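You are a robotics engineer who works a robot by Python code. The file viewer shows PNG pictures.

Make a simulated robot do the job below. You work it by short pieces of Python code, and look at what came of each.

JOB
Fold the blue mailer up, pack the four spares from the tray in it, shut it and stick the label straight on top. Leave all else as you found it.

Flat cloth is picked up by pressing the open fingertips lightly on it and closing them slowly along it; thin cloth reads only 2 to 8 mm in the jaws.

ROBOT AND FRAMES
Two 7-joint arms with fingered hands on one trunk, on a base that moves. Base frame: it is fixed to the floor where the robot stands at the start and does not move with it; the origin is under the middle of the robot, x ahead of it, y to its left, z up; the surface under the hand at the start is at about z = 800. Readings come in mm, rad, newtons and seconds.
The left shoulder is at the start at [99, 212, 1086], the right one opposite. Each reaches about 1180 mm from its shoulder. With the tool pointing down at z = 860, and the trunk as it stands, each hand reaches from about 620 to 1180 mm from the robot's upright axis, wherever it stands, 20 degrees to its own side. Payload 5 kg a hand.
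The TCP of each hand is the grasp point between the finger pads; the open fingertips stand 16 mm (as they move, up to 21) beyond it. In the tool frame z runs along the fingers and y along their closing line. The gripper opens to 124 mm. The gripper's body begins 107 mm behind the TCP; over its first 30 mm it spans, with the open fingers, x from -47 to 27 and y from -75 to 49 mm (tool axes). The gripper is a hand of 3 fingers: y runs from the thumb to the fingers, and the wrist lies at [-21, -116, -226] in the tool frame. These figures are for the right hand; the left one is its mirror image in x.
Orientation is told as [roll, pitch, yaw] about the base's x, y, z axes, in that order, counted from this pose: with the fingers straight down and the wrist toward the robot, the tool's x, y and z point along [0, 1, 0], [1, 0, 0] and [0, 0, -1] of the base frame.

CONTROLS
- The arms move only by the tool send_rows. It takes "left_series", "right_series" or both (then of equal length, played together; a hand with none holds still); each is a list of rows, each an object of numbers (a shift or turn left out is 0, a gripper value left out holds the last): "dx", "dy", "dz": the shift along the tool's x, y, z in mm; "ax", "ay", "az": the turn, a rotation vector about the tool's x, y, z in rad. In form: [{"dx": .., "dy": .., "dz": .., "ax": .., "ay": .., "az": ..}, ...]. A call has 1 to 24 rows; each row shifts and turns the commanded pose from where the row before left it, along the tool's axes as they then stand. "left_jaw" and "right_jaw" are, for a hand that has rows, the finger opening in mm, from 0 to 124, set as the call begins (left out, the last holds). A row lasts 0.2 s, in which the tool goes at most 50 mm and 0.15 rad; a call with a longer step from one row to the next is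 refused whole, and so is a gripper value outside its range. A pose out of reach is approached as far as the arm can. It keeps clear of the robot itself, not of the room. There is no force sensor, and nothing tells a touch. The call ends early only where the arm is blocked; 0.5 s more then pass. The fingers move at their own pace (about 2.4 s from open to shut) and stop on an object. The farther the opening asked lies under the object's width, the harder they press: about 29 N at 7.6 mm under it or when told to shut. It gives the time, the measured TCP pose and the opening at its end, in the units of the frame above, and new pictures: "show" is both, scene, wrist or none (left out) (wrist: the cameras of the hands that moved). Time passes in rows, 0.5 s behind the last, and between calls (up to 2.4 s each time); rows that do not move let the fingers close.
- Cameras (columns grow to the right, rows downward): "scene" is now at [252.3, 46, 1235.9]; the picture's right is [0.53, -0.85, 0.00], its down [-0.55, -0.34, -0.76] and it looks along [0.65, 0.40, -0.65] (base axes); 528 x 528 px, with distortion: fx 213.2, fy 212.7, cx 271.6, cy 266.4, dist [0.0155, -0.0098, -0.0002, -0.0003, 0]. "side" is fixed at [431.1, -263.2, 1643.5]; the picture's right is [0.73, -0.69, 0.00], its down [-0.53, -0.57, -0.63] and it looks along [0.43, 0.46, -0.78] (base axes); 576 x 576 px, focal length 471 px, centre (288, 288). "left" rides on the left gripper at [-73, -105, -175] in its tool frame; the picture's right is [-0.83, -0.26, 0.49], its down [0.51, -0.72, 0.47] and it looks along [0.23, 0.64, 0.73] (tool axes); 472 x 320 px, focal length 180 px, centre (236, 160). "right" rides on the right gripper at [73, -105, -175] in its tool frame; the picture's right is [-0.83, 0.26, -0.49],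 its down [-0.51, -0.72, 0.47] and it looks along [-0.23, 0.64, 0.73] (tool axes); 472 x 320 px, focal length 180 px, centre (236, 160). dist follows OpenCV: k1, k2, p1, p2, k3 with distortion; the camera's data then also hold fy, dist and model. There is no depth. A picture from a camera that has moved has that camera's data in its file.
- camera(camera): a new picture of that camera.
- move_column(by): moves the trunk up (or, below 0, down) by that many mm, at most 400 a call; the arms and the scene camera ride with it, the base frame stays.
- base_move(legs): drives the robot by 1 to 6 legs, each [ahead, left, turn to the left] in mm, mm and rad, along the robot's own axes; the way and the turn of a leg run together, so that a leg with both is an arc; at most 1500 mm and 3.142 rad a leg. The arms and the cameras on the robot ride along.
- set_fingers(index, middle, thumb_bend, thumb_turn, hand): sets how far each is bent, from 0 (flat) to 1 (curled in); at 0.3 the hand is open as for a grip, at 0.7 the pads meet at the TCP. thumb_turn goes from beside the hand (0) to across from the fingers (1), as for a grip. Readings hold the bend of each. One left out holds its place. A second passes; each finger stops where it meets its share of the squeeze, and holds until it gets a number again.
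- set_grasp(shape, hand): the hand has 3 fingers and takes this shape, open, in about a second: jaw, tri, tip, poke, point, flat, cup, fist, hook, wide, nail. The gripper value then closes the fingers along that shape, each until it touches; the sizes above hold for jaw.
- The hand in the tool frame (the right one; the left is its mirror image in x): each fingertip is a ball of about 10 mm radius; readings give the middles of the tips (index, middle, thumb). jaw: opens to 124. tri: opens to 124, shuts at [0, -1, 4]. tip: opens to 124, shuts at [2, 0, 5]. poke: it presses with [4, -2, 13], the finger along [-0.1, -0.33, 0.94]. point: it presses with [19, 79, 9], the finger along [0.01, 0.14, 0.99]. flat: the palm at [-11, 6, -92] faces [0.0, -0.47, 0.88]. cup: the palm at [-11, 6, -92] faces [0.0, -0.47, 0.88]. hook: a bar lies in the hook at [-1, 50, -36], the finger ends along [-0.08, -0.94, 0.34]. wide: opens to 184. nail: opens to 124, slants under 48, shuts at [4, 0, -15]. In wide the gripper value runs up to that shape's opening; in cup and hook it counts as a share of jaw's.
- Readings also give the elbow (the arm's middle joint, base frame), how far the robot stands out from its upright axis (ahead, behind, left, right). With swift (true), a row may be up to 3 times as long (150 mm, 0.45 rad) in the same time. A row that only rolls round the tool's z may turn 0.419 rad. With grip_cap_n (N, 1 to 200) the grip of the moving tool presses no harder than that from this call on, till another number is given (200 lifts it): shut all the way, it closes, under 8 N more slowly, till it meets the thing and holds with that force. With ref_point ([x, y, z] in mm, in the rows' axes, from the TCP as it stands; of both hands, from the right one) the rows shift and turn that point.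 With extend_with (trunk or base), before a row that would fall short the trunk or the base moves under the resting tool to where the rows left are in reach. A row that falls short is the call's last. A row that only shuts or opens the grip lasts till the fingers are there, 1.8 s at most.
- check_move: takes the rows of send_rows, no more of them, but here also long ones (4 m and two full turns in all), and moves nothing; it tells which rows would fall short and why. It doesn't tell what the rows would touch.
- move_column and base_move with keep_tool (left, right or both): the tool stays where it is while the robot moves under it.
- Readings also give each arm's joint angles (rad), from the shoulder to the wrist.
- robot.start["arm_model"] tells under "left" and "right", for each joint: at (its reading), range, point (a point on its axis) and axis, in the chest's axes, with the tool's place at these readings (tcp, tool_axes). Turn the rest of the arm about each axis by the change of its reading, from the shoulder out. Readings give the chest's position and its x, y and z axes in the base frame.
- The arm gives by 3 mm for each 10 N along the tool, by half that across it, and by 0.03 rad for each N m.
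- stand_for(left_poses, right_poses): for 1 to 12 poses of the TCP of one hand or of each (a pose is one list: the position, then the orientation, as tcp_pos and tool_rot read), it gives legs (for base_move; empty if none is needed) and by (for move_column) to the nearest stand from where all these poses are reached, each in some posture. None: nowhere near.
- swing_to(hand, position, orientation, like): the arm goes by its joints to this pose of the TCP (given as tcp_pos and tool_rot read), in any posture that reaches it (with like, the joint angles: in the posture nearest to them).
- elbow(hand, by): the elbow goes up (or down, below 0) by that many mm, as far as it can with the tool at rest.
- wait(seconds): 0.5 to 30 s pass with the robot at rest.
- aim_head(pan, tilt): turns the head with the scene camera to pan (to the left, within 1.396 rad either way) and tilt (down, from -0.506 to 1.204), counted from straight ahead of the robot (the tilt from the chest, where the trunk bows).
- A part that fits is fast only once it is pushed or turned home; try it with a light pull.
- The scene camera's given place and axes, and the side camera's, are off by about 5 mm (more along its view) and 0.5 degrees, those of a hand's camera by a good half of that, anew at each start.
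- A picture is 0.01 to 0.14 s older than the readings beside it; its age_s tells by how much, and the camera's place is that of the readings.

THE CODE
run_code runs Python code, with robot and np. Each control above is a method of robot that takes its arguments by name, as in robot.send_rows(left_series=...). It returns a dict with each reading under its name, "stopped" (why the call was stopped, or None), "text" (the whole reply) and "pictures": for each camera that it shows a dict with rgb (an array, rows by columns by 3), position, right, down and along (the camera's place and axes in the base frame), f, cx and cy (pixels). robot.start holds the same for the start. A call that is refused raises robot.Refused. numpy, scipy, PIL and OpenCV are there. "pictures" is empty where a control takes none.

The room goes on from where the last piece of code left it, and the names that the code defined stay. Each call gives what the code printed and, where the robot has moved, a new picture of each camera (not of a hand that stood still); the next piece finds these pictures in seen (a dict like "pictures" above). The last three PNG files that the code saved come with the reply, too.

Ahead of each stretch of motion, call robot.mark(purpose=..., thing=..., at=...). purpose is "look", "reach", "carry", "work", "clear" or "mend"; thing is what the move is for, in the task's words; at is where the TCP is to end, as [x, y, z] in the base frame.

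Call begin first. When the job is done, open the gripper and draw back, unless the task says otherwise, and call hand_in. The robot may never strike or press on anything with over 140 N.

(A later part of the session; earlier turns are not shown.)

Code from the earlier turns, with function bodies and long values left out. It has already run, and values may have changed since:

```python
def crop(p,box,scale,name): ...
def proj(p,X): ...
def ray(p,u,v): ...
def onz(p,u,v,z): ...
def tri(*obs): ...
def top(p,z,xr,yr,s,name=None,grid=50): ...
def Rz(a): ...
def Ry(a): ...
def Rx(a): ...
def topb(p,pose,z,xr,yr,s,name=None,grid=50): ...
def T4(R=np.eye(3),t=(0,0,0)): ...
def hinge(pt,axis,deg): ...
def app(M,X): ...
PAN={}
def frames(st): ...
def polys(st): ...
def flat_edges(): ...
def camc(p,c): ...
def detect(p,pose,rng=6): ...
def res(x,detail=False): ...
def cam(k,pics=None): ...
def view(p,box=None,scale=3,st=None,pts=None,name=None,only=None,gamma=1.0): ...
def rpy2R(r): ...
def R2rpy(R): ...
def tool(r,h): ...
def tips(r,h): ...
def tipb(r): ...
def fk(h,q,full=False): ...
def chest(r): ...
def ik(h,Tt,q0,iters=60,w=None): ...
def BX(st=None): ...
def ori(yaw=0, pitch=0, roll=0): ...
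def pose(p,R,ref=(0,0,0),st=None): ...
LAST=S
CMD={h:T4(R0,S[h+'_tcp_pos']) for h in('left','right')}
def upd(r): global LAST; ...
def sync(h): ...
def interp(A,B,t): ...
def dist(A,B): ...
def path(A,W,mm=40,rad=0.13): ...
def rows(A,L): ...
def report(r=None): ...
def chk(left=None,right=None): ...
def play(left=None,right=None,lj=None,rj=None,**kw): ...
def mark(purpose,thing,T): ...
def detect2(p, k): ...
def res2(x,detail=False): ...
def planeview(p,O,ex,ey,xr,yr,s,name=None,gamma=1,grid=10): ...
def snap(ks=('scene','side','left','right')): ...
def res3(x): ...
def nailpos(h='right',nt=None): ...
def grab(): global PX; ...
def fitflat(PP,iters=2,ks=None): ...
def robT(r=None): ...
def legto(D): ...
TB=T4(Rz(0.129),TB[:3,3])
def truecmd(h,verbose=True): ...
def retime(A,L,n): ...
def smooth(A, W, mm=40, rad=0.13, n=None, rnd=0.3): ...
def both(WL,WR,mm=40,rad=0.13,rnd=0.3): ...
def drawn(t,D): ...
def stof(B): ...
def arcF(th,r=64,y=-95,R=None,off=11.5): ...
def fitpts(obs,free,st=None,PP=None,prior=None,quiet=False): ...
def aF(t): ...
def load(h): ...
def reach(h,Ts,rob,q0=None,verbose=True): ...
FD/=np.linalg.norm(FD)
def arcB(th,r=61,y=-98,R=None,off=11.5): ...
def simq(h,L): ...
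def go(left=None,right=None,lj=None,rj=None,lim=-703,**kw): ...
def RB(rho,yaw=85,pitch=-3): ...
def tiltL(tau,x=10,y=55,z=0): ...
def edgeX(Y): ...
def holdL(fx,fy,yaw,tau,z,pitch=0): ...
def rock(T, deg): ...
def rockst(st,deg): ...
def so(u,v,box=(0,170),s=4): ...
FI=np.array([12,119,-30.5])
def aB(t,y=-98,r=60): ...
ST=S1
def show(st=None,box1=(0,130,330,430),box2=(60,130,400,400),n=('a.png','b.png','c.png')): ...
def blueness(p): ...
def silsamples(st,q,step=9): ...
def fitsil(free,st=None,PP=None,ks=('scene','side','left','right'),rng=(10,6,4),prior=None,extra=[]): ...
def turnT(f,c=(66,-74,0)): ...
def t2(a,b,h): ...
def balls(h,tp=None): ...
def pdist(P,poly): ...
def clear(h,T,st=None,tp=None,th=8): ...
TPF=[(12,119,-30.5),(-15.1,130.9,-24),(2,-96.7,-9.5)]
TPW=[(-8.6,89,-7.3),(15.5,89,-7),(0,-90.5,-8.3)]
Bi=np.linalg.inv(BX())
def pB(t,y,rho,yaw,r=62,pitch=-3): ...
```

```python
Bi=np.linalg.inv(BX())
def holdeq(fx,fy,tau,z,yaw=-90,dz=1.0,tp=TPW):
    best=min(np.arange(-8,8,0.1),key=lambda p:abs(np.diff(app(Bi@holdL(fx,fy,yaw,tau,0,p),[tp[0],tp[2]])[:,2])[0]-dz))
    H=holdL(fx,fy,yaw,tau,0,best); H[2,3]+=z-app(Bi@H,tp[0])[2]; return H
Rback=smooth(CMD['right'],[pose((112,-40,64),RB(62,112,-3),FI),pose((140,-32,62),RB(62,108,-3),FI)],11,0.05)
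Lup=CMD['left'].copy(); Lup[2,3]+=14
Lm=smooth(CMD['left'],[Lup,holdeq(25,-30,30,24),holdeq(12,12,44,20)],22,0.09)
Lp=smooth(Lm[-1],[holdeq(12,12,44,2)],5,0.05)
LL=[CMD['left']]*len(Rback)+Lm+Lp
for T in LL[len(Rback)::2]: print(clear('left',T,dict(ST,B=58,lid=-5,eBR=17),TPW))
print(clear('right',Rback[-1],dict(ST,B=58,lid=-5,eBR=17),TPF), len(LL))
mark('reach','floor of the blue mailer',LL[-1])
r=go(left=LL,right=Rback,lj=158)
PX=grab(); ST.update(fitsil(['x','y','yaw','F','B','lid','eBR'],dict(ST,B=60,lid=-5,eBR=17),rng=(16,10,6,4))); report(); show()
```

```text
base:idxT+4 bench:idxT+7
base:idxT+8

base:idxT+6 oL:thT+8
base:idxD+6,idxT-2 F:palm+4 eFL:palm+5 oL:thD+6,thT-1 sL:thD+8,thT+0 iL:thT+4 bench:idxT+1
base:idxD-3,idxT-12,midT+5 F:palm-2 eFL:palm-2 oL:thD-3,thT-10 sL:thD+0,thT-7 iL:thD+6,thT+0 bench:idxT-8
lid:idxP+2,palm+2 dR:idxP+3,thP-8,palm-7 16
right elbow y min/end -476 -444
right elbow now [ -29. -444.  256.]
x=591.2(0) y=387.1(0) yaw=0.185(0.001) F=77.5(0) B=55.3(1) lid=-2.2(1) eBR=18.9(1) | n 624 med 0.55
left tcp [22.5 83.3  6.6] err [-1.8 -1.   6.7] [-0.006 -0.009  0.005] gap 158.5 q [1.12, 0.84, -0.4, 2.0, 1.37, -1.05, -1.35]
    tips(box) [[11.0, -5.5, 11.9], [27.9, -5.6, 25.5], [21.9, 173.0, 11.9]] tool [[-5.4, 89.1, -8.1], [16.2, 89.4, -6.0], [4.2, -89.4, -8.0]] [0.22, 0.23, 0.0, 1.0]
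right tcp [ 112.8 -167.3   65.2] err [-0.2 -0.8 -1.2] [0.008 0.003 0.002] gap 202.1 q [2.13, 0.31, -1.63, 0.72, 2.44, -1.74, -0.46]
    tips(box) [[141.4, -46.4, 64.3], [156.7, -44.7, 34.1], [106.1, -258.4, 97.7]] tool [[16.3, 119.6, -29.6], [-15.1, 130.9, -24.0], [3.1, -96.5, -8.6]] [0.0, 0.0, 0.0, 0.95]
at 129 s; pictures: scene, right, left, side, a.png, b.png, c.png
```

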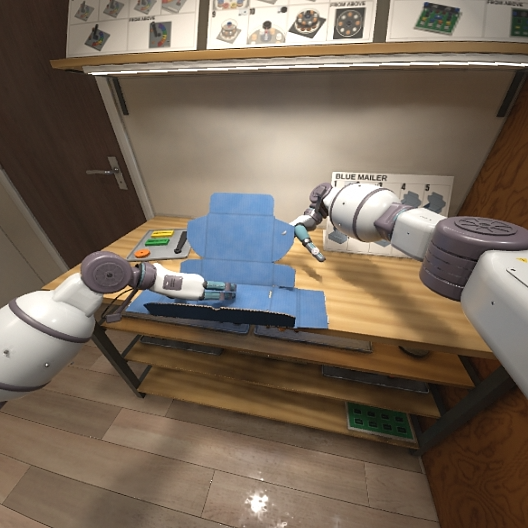

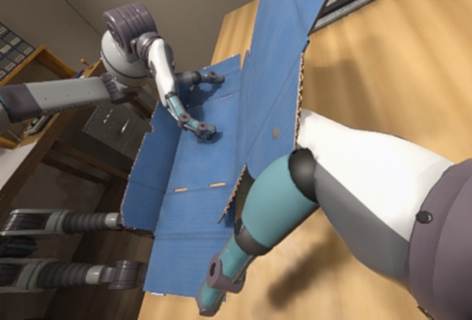

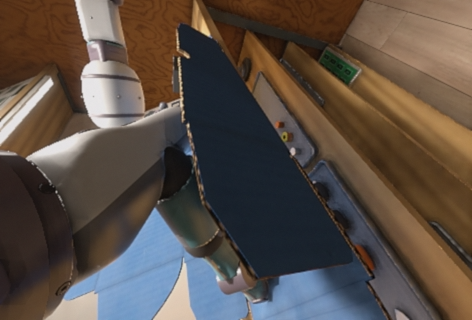

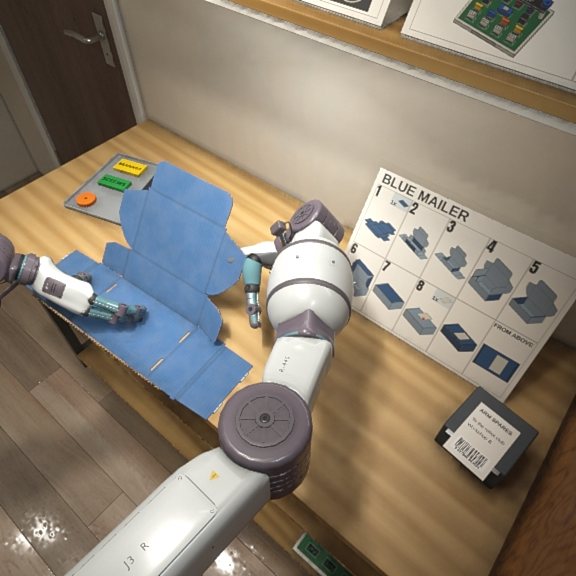

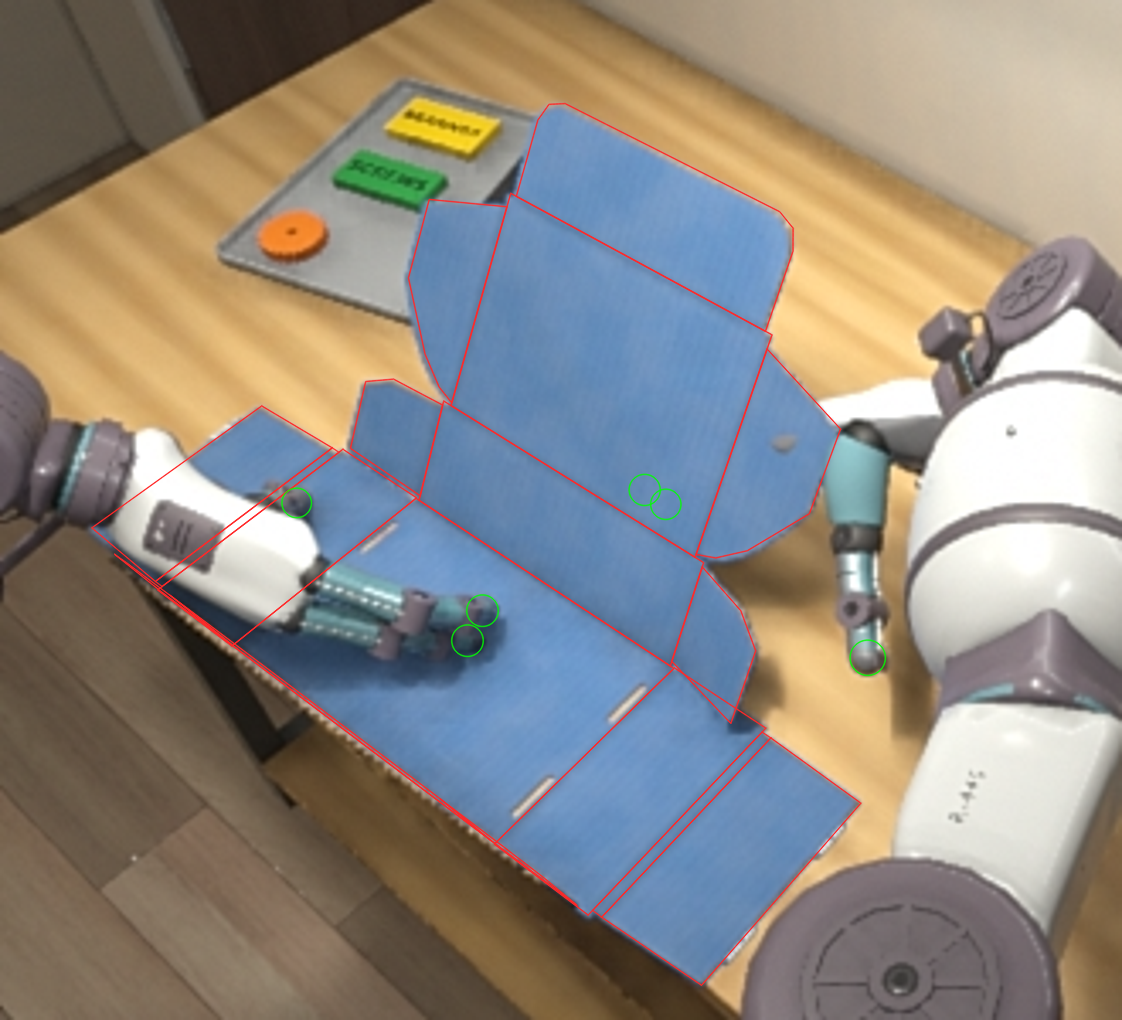

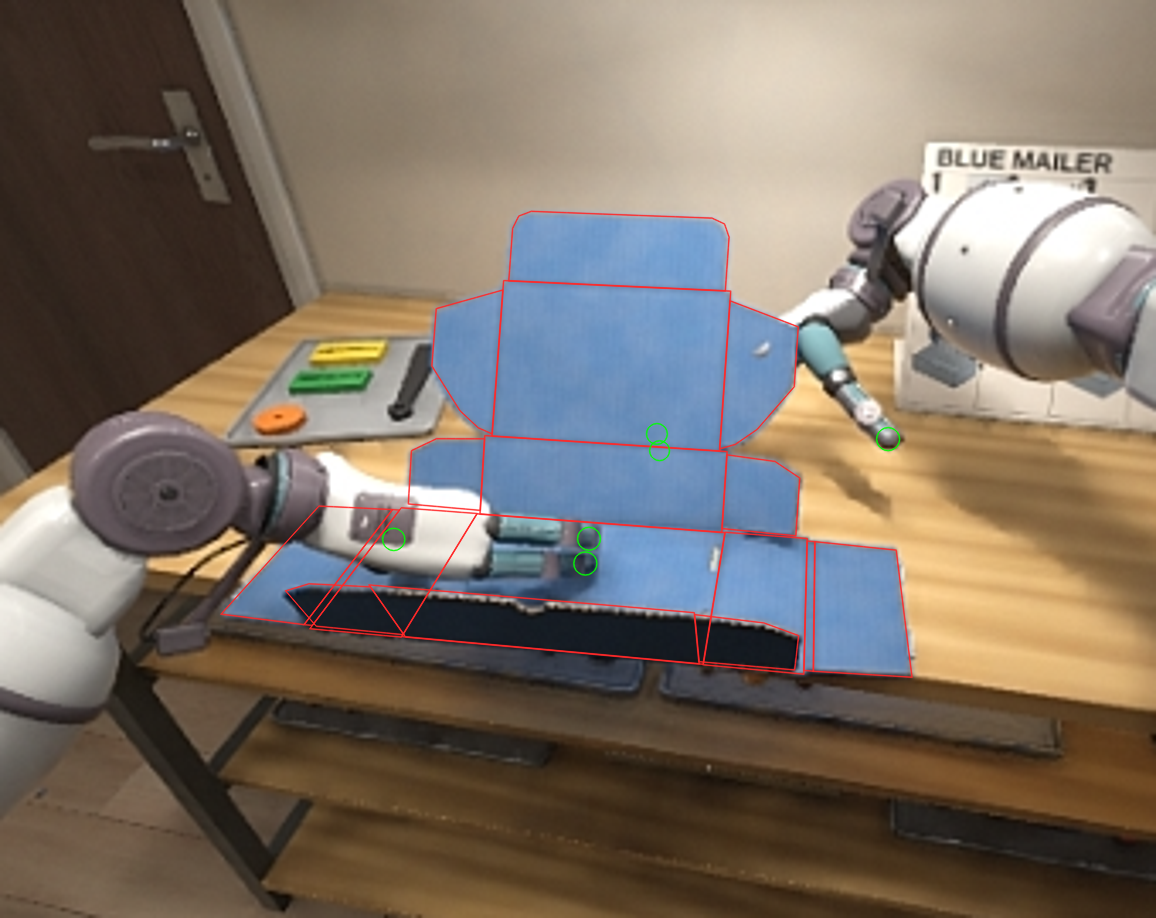

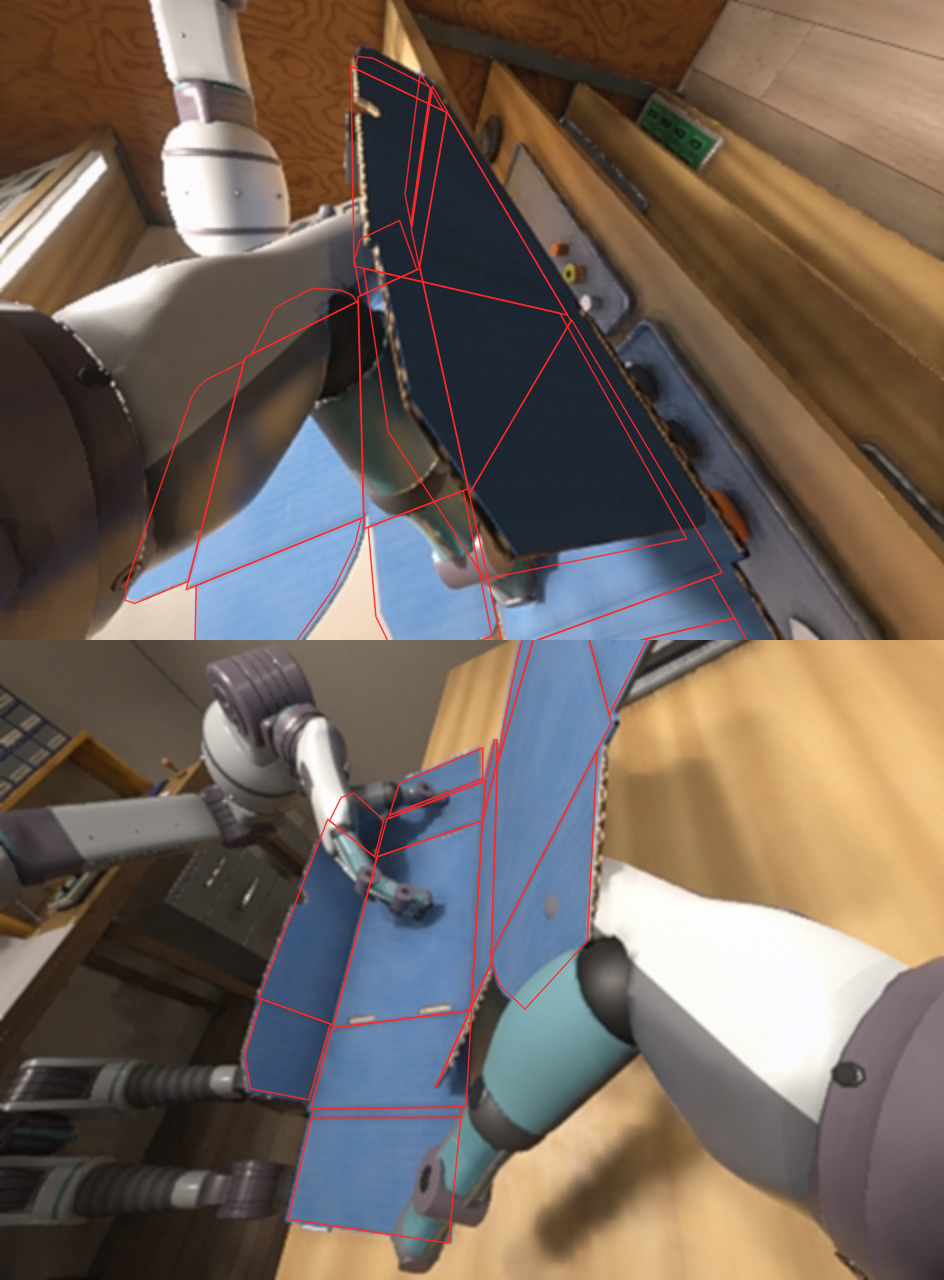

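```python
Bi=np.linalg.inv(BX())
K=[pose((110,-35,62),RB(62,111,-3),FI),pB(85,-22,62,112),pB(105,-14,55,108),pB(125,-10,38,104),pB(140,-8,22,100,60),pB(149,-8,14,98,58)]
RR=smooth(CMD['right'],K,8,0.06)
Lp=CMD['left'].copy(); Lp[2,3]-=3.5
print(len(RR))
mark('work','back wall of the blue mailer',RR[-1])
r=go(left=smooth(CMD['left'],[Lp],n=2),right=RR)
PX=grab(); ST.update(fitsil(['x','y','yaw','F','B','lid','dL'],dict(ST,B=138,lid=-5,eBR=0),rng=(16,10,6,4))); report(); show()
```

```text
20
right elbow y min/end -577 -577
right elbow now [ -63. -582.  271.]
x=585.8(0) y=386.6(1) yaw=0.174(0.001) F=78.4(0) B=138.6(1) lid=-7.5(2) dL=3.8(3) | n 464 med 0.55
left tcp [28.3 82.3  9.6] err [-0.5 -1.7 13.2] [-0.015 -0.02  -0.008] gap 157.8 q [1.12, 0.84, -0.39, 2.0, 1.39, -1.05, -1.37]
    tips(box) [[14.9, -5.8, 10.8], [32.6, -6.5, 28.0], [25.6, 172.1, 11.2]] tool [[-10.0, 88.4, -6.0], [14.7, 89.5, -5.5], [0.6, -89.5, -7.5]] [0.23, 0.23, 0.0, 1.0]
right tcp [  46.5 -124.9   22.6] err [-1.5  3.7  6. ] [ 0.041  0.    -0.015] gap 199.2 q [2.17, 0.61, -1.62, 1.53, 2.07, -1.09, -0.62]
    tips(box) [[43.9, -8.5, 47.8], [63.4, 6.8, 39.9], [48.4, -221.5, 35.2]] tool [[5.9, 115.9, -27.2], [-15.1, 130.9, -24.0], [2.3, -96.8, -10.1]] [0.02, 0.0, 0.03, 0.97]
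at 134 s; pictures: scene, right, left, side, a.png, b.png, c.png
```

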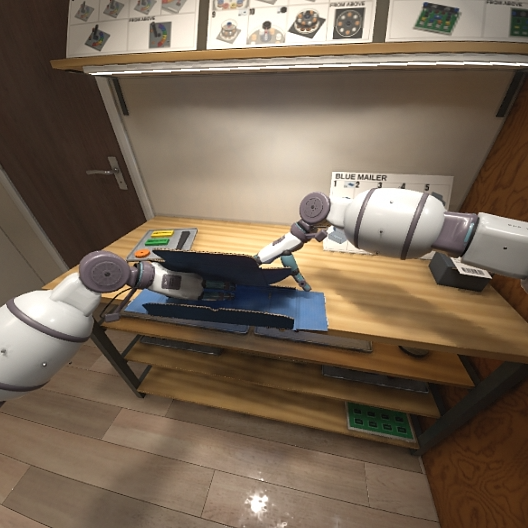

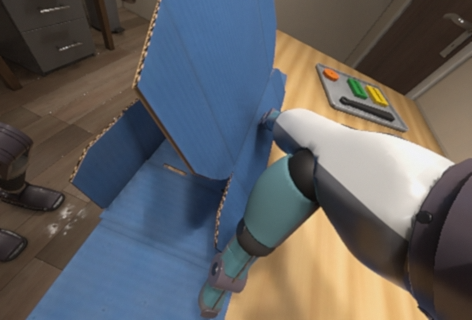

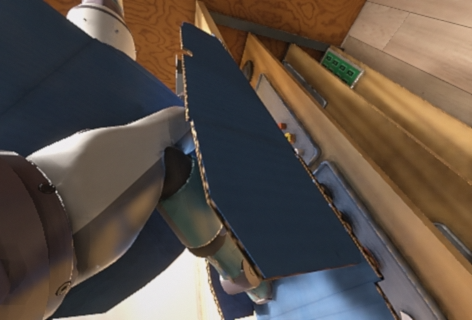

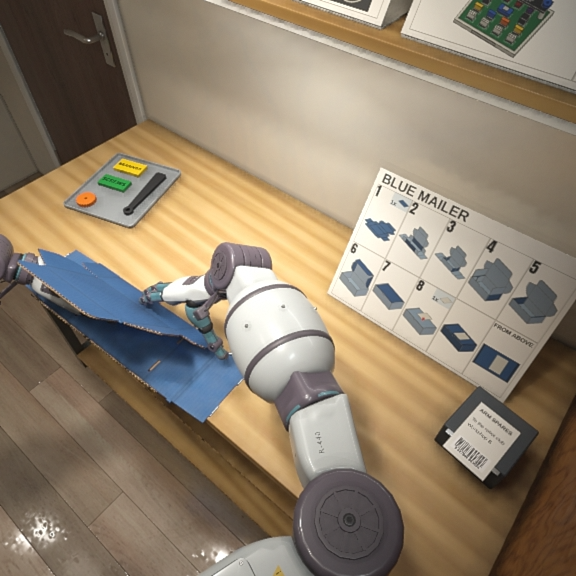

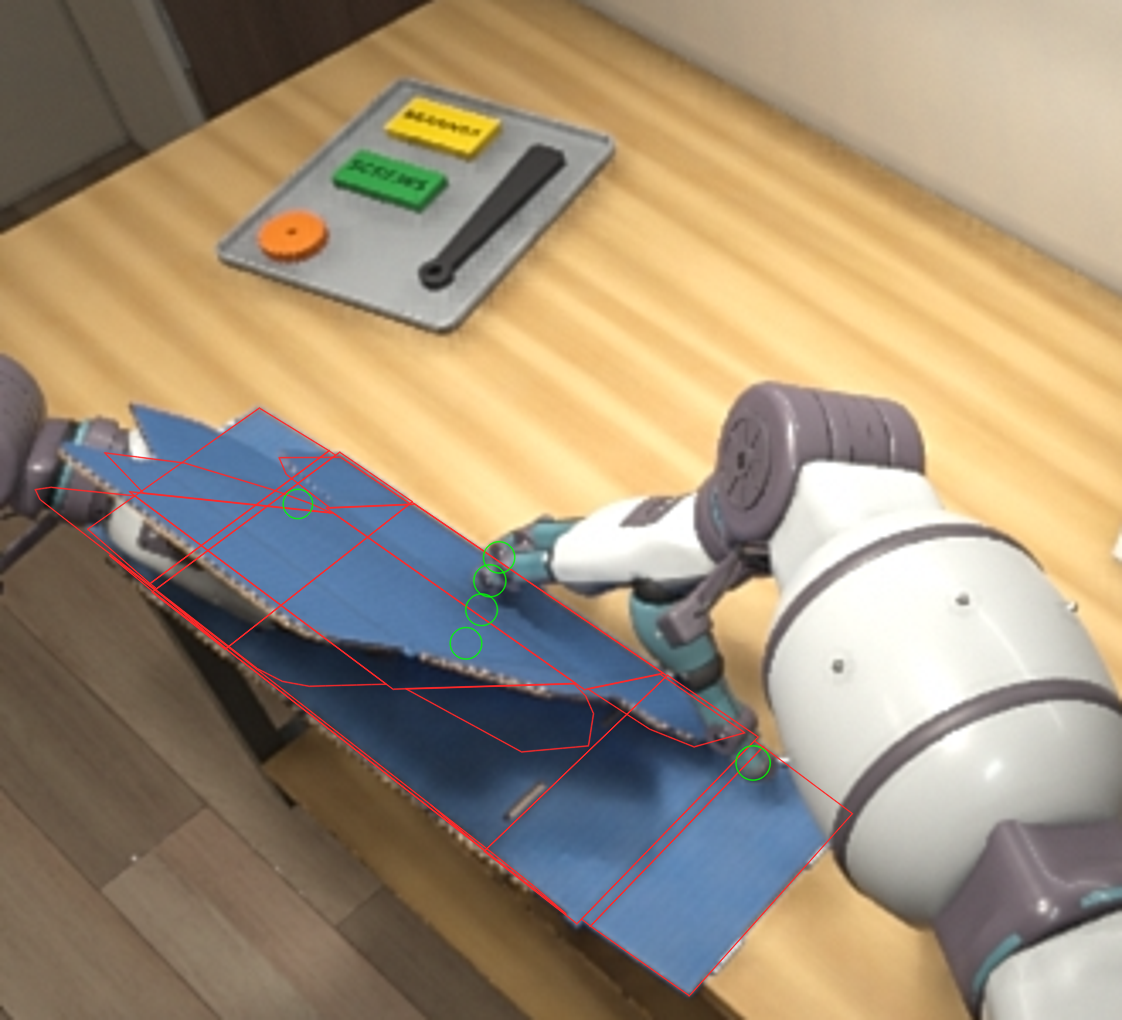

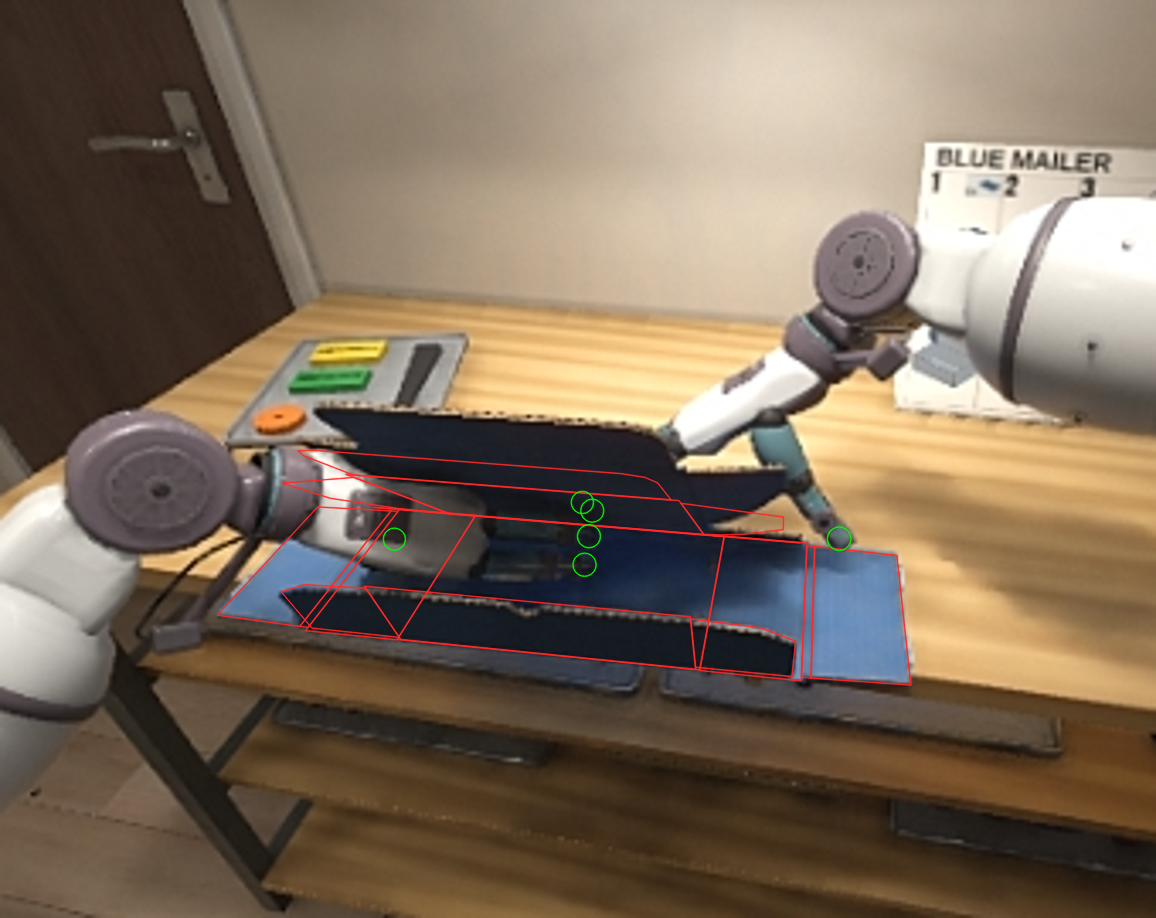

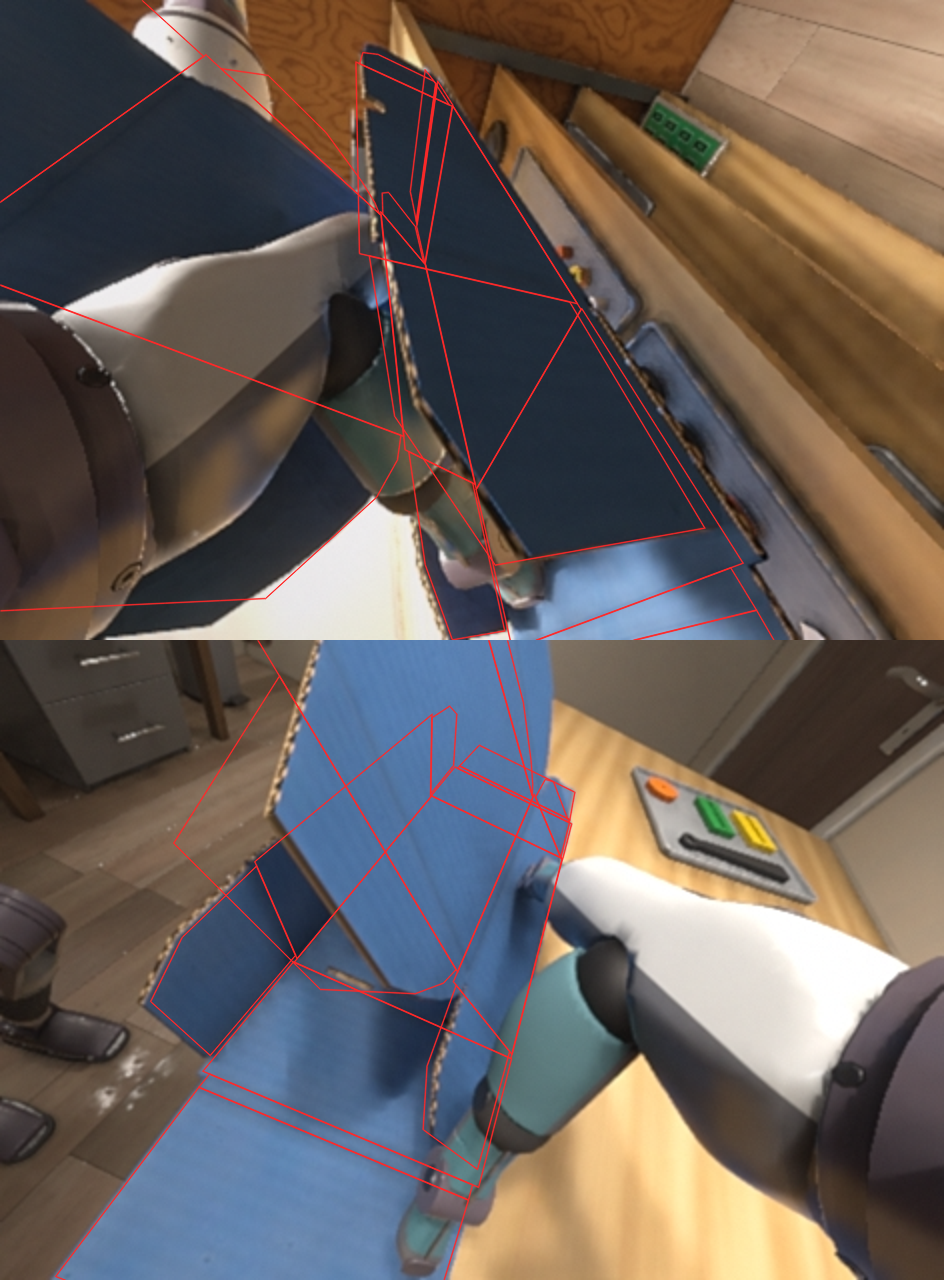

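```python
mark('work','back wall of the blue mailer',CMD['right'])
r=upd(robot.wait(seconds=9))
report()
BT=TB@T4(np.eye(3),(36,20,0)); STT=stof(BT)
def sg(h): return -1 if h=='right' else 1
def earT(h,Y,z=36,roll=45,X=-3,st=None): return pose((X,sg(h)*Y,z),ori(0,0,-sg(h)*roll),st=st)
def sideT(h,X,Y,z,pitch,yaw=90,ref=(0,0,0),st=None): return pose((X,sg(h)*Y,z),ori(-sg(h)*yaw,pitch),ref,st=st)
for bx in(-660,-740):
  rob=TB@T4(np.eye(3),(bx,20,-800))
  for h in('right','left'):
    K=[earT(h,260,120,st=STT),earT(h,166,st=STT),earT(h,76,st=STT),earT(h,200,120,st=STT),sideT(h,-60,300,40,50,85,st=STT),sideT(h,-60,245,10,50,85,st=STT),sideT(h,-10,90,130,45,st=STT),sideT(h,0,110,30,0,st=STT)]
    C=rob@np.linalg.inv(robT())@chest(LAST); q=np.array(LAST[h+'_joint angles']); A=CMD[h]; print(bx,h)
    for T in K:
        worst=9
        for U in smooth(A,[T],30,0.12): q,e,m=ik(h,np.linalg.inv(C)@U,q,11); worst=min(worst,m)
        A=T; print('   e %.3f m %.2f'%(e,worst),np.round(q,2),np.round(app(np.linalg.inv(TB)@C,fk(h,q,True)[1][3])))
```

```text
left tcp [27.8 82.1  9.7] err [-1.  -2.  13.3] [ 0.    -0.021 -0.003] gap 156.7 q [1.13, 0.84, -0.39, 2.0, 1.37, -1.05, -1.36]
    tips(box) [[15.3, -6.1, 11.9], [32.6, -7.0, 26.8], [24.1, 170.7, 12.1]] tool [[-8.0, 88.5, -7.3], [14.7, 89.5, -5.5], [-0.2, -88.4, -7.5]] [0.23, 0.23, 0.0, 1.0]
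right tcp [  47.4 -126.2   21.9] err [-0.6  2.4  5.3] [ 0.032  0.006 -0.022] gap 204.1 q [2.17, 0.61, -1.62, 1.53, 2.07, -1.09, -0.61]
    tips(box) [[35.5, -5.6, 53.4], [65.4, 5.5, 37.9], [48.7, -222.6, 35.3]] tool [[17.4, 119.7, -32.4], [-15.1, 130.9, -24.0], [2.3, -96.8, -10.1]] [0.0, 0.0, 0.03, 0.97]
-660 right
   e 0.000 m 0.45 [ 2.31  1.4  -1.75  2.07  1.7  -0.54  0.86] [-452. -658.  293.]
   e 0.000 m 0.39 [ 2.19  1.24 -1.81  2.12  1.15 -0.41  1.38] [-381. -634.  276.]
   e 0.000 m 0.35 [ 2.11  1.08 -1.71  2.16  0.84 -0.53  1.72] [-316. -600.  257.]
   e 0.000 m 0.35 [ 2.35  1.31 -1.79  2.12  1.48 -0.52  1.13] [-414. -647.  302.]
   e 0.000 m 0.00 [ 1.15  1.22 -0.67  1.69  2.8  -1.16 -1.63] [-452. -634.  141.]
   e 0.000 m 0.10 [ 1.07  1.11 -0.59  1.74  2.67 -1.09 -1.57] [-444. -613.   92.]
   e 0.000 m 0.25 [ 1.44  0.86 -0.69  1.79  2.33 -1.02 -1.09] [-310. -540.   80.]
   e 0.000 m 0.61 [ 1.8   0.82 -1.09  1.81  1.74 -1.29 -0.69] [-240. -521.  164.]
-660 left
   e 0.000 m 0.37 [ 1.01  0.68  0.11  2.07  1.25 -1.46  0.75] [-393.  536.  -41.]
   e 0.000 m 0.39 [ 0.93  0.56 -0.04  2.13  1.04 -1.35  0.78] [-411.  484.  -90.]
   e 0.000 m 0.35 [ 0.99  0.46 -0.2   2.16  0.86 -1.37  0.9 ] [-379.  435. -105.]
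   e 0.000 m 0.35 [ 1.06  0.61  0.02  2.13  1.14 -1.48  0.84] [-370.  507.  -53.]
   e 0.000 m 0.32 [ 0.92  0.52  0.26  1.69  2.04 -1.68 -1.05] [-413.  478.  -95.]
   e 0.000 m 0.36 [ 0.88  0.5   0.17  1.74  2.01 -1.58 -1.09] [-429.  467. -108.]
   e 0.000 m 0.45 [ 1.2   0.43 -0.12  1.8   1.87 -1.46 -0.82] [-298.  426.  -60.]
   e 0.000 m 0.34 [ 1.45  0.59 -0.56  1.81  1.47 -1.66 -0.67] [-245.  480.   32.]
-740 right
   e 0.000 m 0.60 [ 2.35  1.25 -1.8   1.86  1.84 -0.52  0.73] [-465. -635.  306.]
   e 0.000 m 0.60 [ 2.29  1.1  -1.92  1.92  1.38 -0.34  1.19] [-402. -605.  296.]
   e 0.000 m 0.56 [ 2.21  0.97 -1.82  1.95  1.02 -0.43  1.59] [-350. -569.  281.]
   e 0.000 m 0.54 [ 2.43  1.17 -1.9   1.92  1.66 -0.46  0.98] [-433. -620.  325.]
   e 0.000 m 0.10 [ 1.33  1.05 -0.72  1.46  2.69 -1.25 -1.55] [-462. -597.  107.]
   e 0.000 m 0.21 [ 1.25  0.96 -0.64  1.51  2.58 -1.19 -1.51] [-456. -573.   66.]
   e 0.000 m 0.33 [ 1.56  0.74 -0.74  1.55  2.32 -1.13 -1.14] [-336. -497.   86.]
   e 0.000 m 0.61 [ 1.87  0.71 -1.14  1.56  1.78 -1.32 -0.82] [-281. -481.  175.]
-740 left
   e 0.000 m 0.56 [ 1.17  0.63 -0.    1.87  1.2  -1.44  0.67] [-414.  513.  -24.]
   e 0.000 m 0.59 [ 1.08  0.52 -0.12  1.92  1.02 -1.33  0.71] [-431.  463.  -74.]
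   e 0.000 m 0.56 [ 1.12  0.42 -0.24  1.96  0.87 -1.33  0.82] [-406.  416.  -85.]
   e 0.000 m 0.56 [ 1.2   0.56 -0.07  1.92  1.11 -1.45  0.75] [-397.  484.  -35.]
   e 0.000 m 0.31 [ 1.1   0.51  0.16  1.47  1.99 -1.7  -1.13] [-425.  470.  -65.]
   e 0.000 m 0.35 [ 1.05  0.49  0.07  1.52  1.98 -1.6  -1.16] [-439.  459.  -81.]
   e 0.000 m 0.44 [ 1.35  0.39 -0.18  1.55  1.86 -1.49 -0.93] [-326.  408.  -24.]
   e 0.000 m 0.35 [ 1.57  0.52 -0.62  1.56  1.46 -1.65 -0.8 ] [-284.  450.   61.]
at 143 s; pictures: scene, right, side
```

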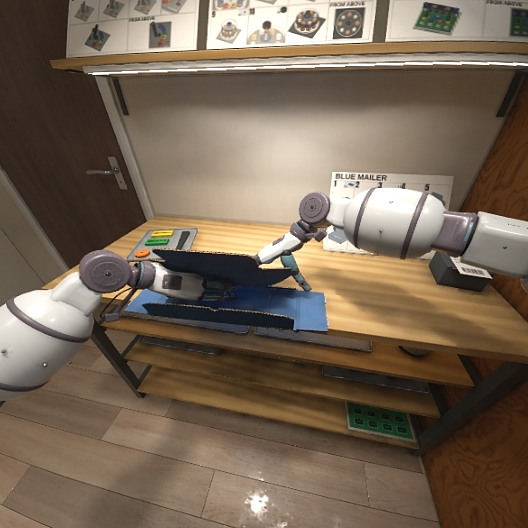

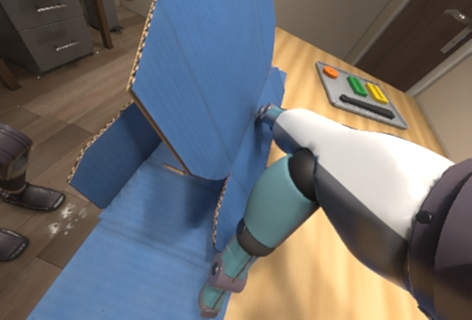

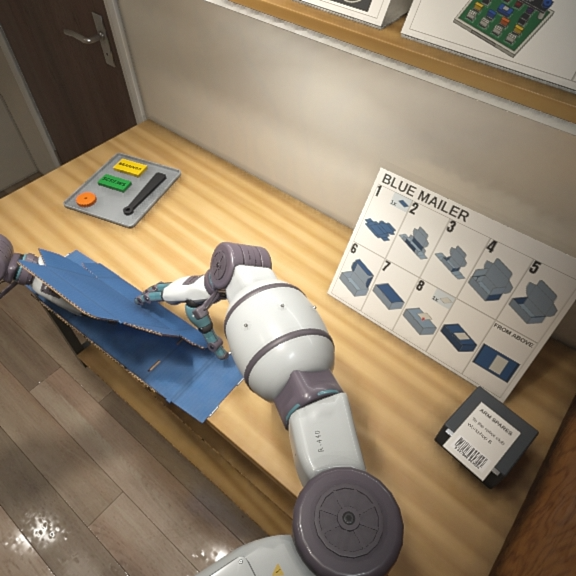

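```python
K=[pB(135,-10,28,102,61),pB(110,-14,50,107),pB(82,-22,58,108),pose((125,-45,75),RB(52,104,-3),FI),pose((150,-130,120),RB(35,88,-3),FI)]
RR=smooth(CMD['right'],K,20,0.12)
for T in RR[-6:]: print(clear('right',T,dict(ST,B=84,lid=-10,eBR=5,dL=0),TPF))
mark('clear','back wall of the blue mailer',RR[-1])
r=go(right=RR)
PX=grab(); ST.update(fitsil(['x','y','yaw','F','B','lid','tuck','dL','dR','eBR','eBL','eFL'],dict(ST,B=84,lid=-10,eBR=5,dL=0),rng=(16,10,6,4))); report(); show()
```

```text
right elbow y min/end -622 -622
right elbow now [ -77. -624.  303.]
x=585.6(0) y=386.3(0) yaw=0.171(0.001) F=78.3(0) B=74.4(1) lid=-1.2(1) tuck=5.5(1) dL=0.2(1) dR=-11.7(2) eBR=10.2(1) eBL=-2.8(1) eFL=1.2(1) | n 694 med 0.49
left tcp [27.9 83.2  9.4] err [-0.8 -1.2 13. ] [ 0.003 -0.011 -0.001] gap 156.3 q [1.14, 0.84, -0.4, 2.0, 1.37, -1.07, -1.34]
    tips(box) [[16.4, -5.3, 11.7], [34.1, -5.2, 27.1], [23.8, 171.8, 12.1]] tool [[-7.5, 88.7, -7.1], [16.0, 88.8, -5.6], [-0.2, -88.4, -7.5]] [0.22, 0.23, 0.0, 1.0]
right tcp [ 108.8 -244.9  103. ] err [-0.4 -0.6  0.3] [ 0.    -0.001  0.001] gap 202.2 q [2.26, 0.7, -1.64, 1.3, 2.29, -1.32, -0.43]
    tips(box) [[147.1, -130.1, 122.8], [172.4, -127.0, 100.0], [83.1, -336.2, 124.9]] tool [[15.6, 117.6, -31.1], [-15.1, 130.9, -24.0], [2.3, -96.8, -10.1]] [0.0, 0.0, 0.03, 0.97]
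at 146 s; pictures: scene, right, side, a.png, b.png, c.png
```

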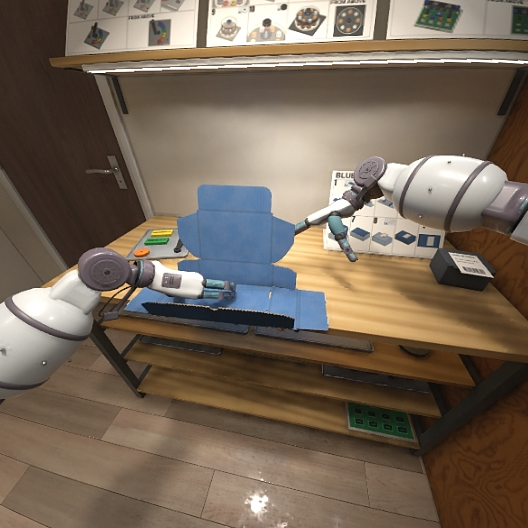

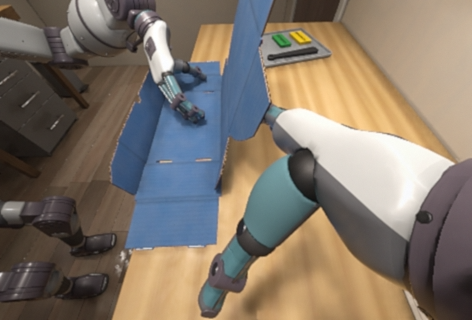

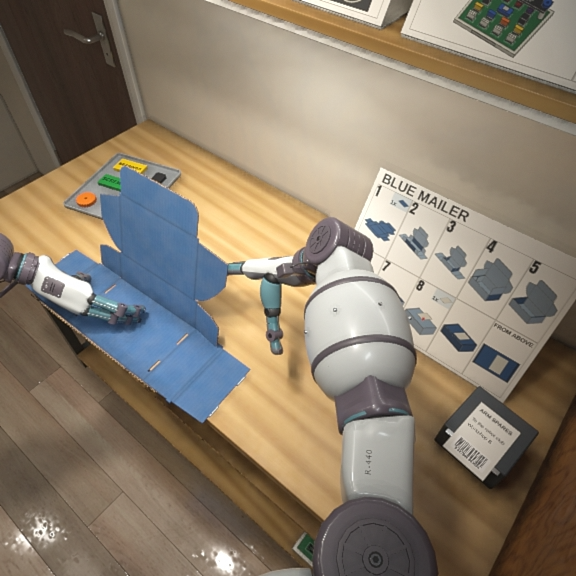

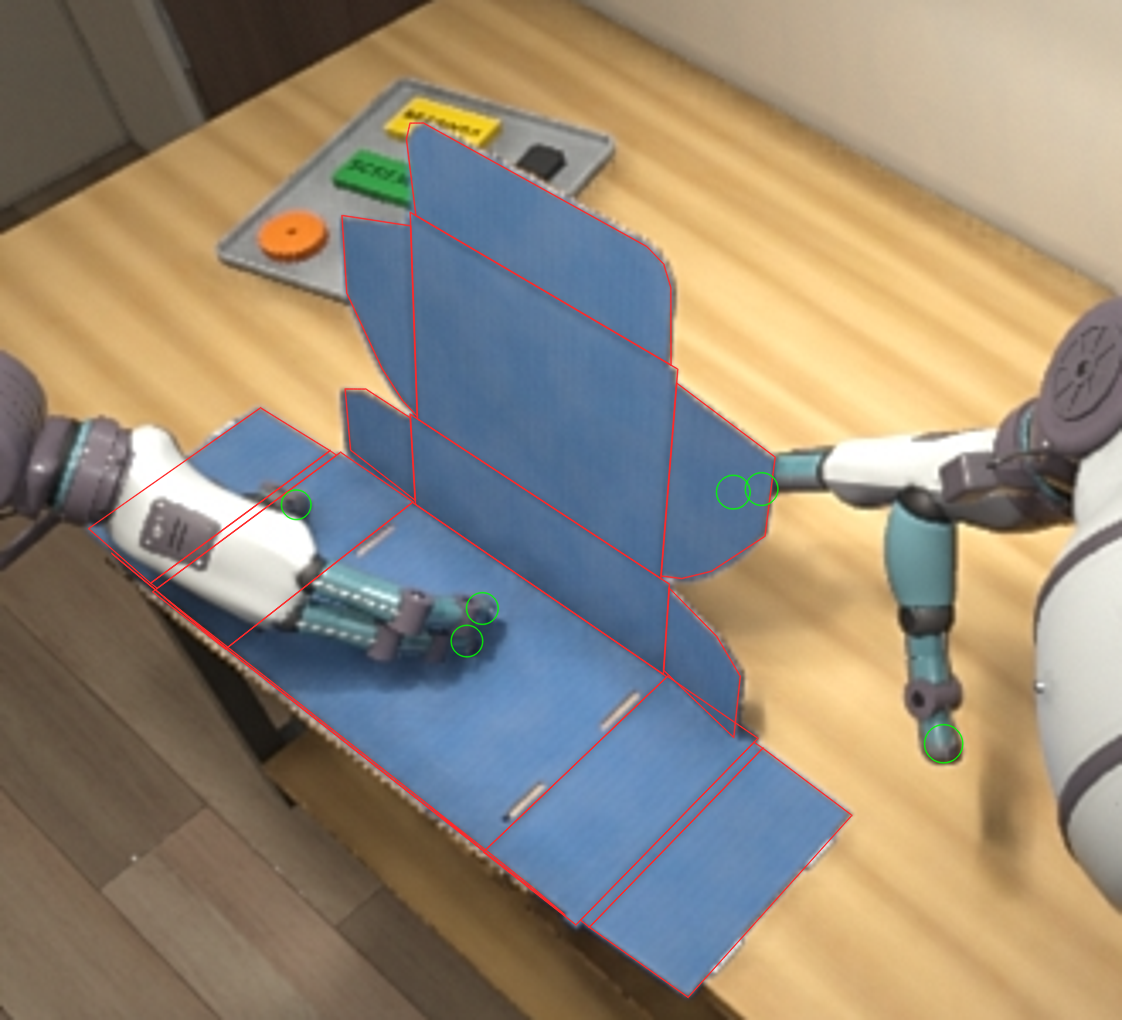

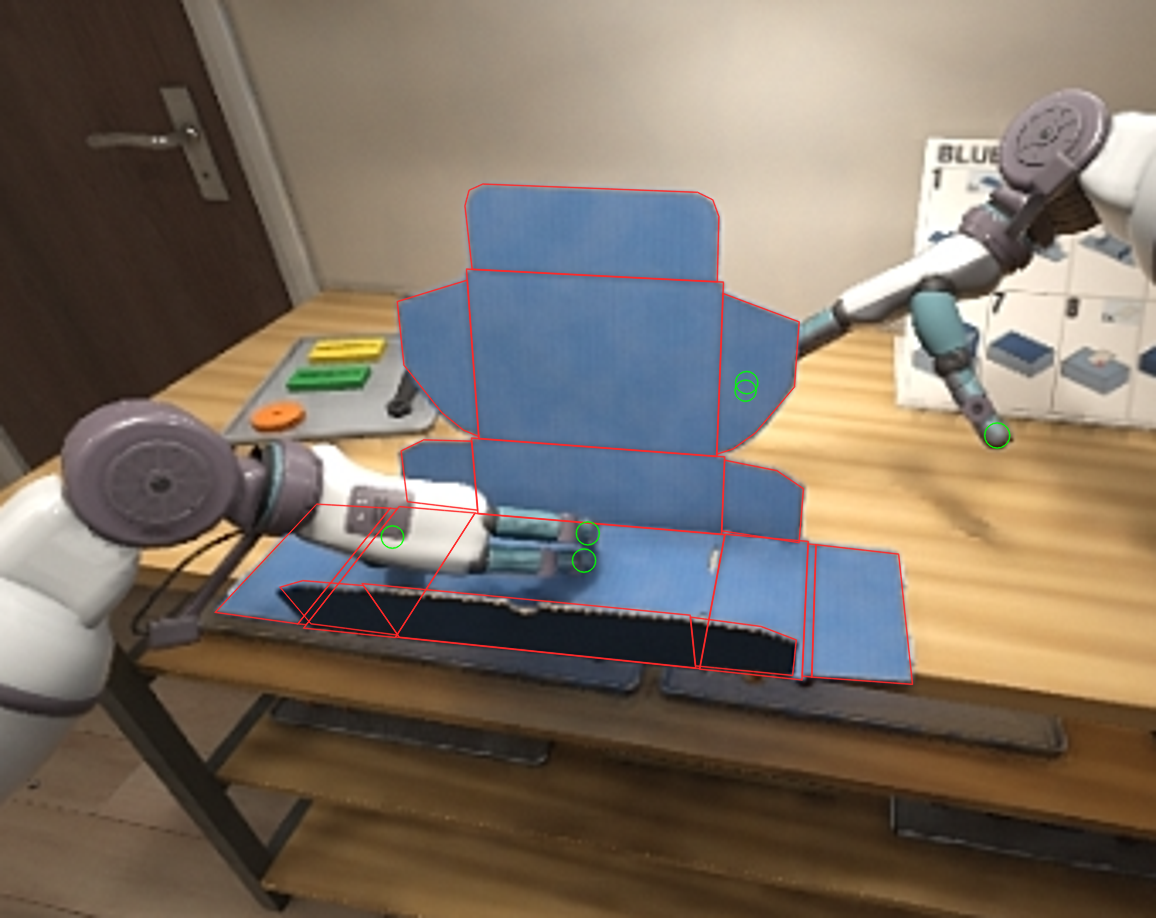

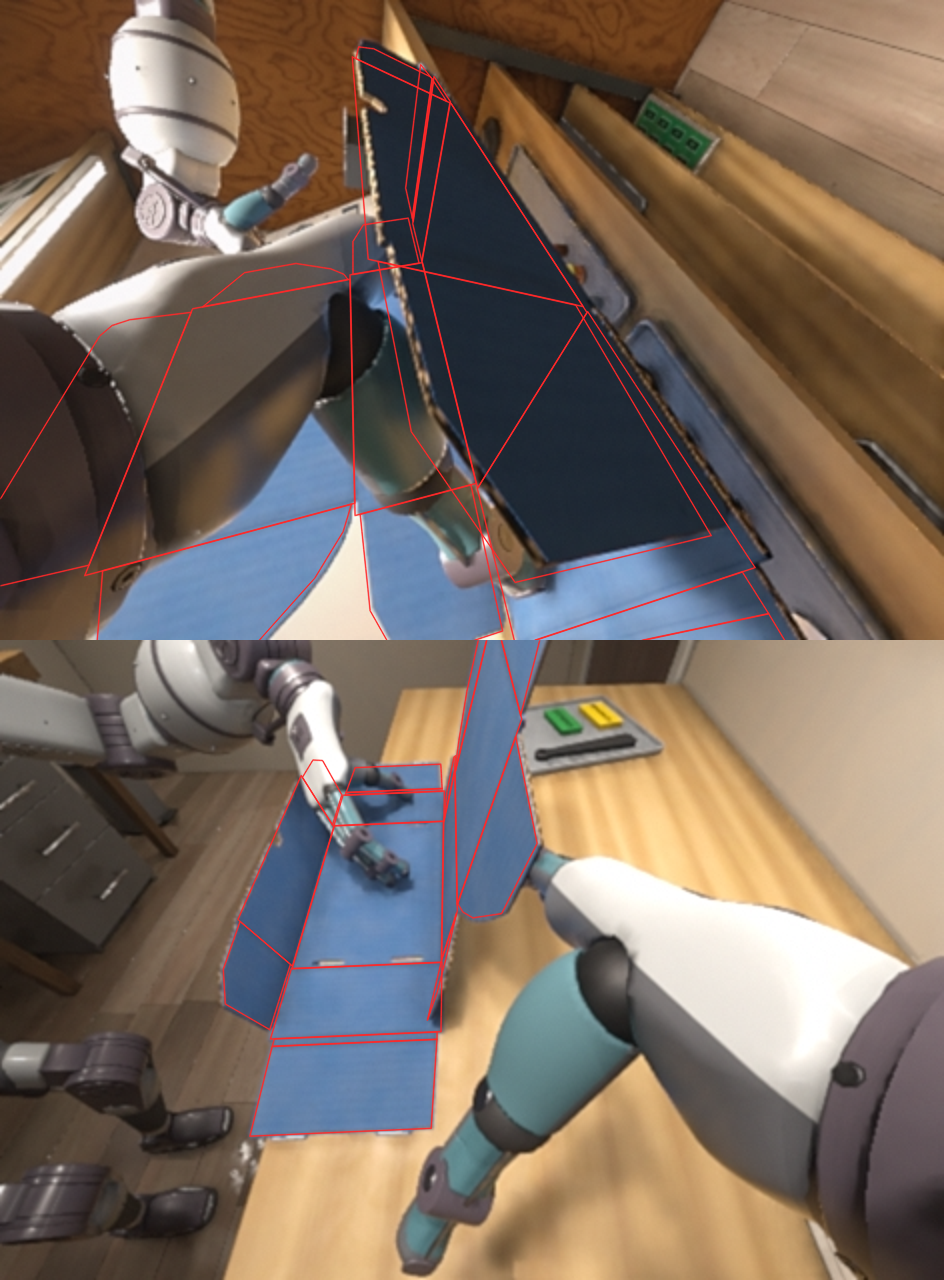

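```python
ST.update(tuck=0,dR=-3,dL=0,eBL=0,eFL=0,lid=0)
print('box in bench',app(np.linalg.inv(TB),BX()[:3,3]),np.degrees(ST['yaw']-0.129))
print({k:LAST[k] for k in LAST if 'stand' in k or 'ahead' in k or 'out' in k})
for tgt in [((120,-150,125),35,78),((130,-150,130),35,65),((125,-135,130),30,50),((125,-130,130),25,30),((125,-150,130),25,10)]:
    T=pose(tgt[0],RB(tgt[1],tgt[2],-3),FI); L=smooth(CMD['right'],[T],20,0.1); o=simq('right',L)
    print(tgt,np.round(o[-1][0],2),np.round(o[-1][3]),round(min(x[3][1] for x in o)),np.round(app(np.linalg.inv(TB)@T,(-21,-116,-226))),clear('right',T,None,TPF))
print(np.round(app(np.linalg.inv(TB)@CMD['right'],(-21,-116,-226))), np.round(app(np.linalg.inv(TB)@chest(LAST),fk('right',np.array(LAST['right_joint angles']),True)[1])))
```

```text
box in bench [44.7619276  20.72685827  0.        ] 2.3972928821434007
{"right joints allow a turn about the tool's z of": [2.967, -1.047], 'stands out': [932.0, 299.0, 656.0, 577.0]}
((120, -150, 125), 35, 78) [ 2.31  0.86 -1.67  1.57  2.23 -1.15 -0.18] [-118. -687.  313.] -687 [ 192. -371.  307.] dR:idxP-7,idxD-8,idxT-5
((130, -150, 130), 35, 65) [ 2.36  0.92 -1.73  1.72  2.12 -0.97  0.11] [-136. -710.  327.] -710 [ 146. -369.  312.] dR:idxP-4,idxD-4,idxT+3
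((125, -135, 130), 30, 50) [ 2.48  0.93 -1.85  1.91  1.83 -0.79  0.57] [-145. -714.  359.] -714 [  78. -333.  316.] dR:idxP-6,idxD-10,idxT-1,midP-3,midD-5
((125, -130, 130), 25, 30) [ 2.59  0.85 -1.95  2.07  1.38 -0.82  1.28] [-135. -689.  397.] -695 [   7. -277.  321.] dR:idxP+4,idxD-10,idxT+0,midP+3,midD-9
((125, -150, 130), 25, 10) [ 2.58  0.77 -1.93  2.15  1.14 -1.04  1.84] [-116. -657.  407.] -691 [ -41. -229.  321.] dR:idxD-8,idxT-1,midD-5
[ 266. -341.  302.] [[-522. -328.  282.]
 [-508. -410.  282.]
 [-384. -483.  289.]
 [ -78. -621.  304.]
 [  49. -549.  304.]
 [ 265. -341.  301.]
 [ 252. -308.  259.]]
at 146 s; pictures: none, as the robot has not moved
```

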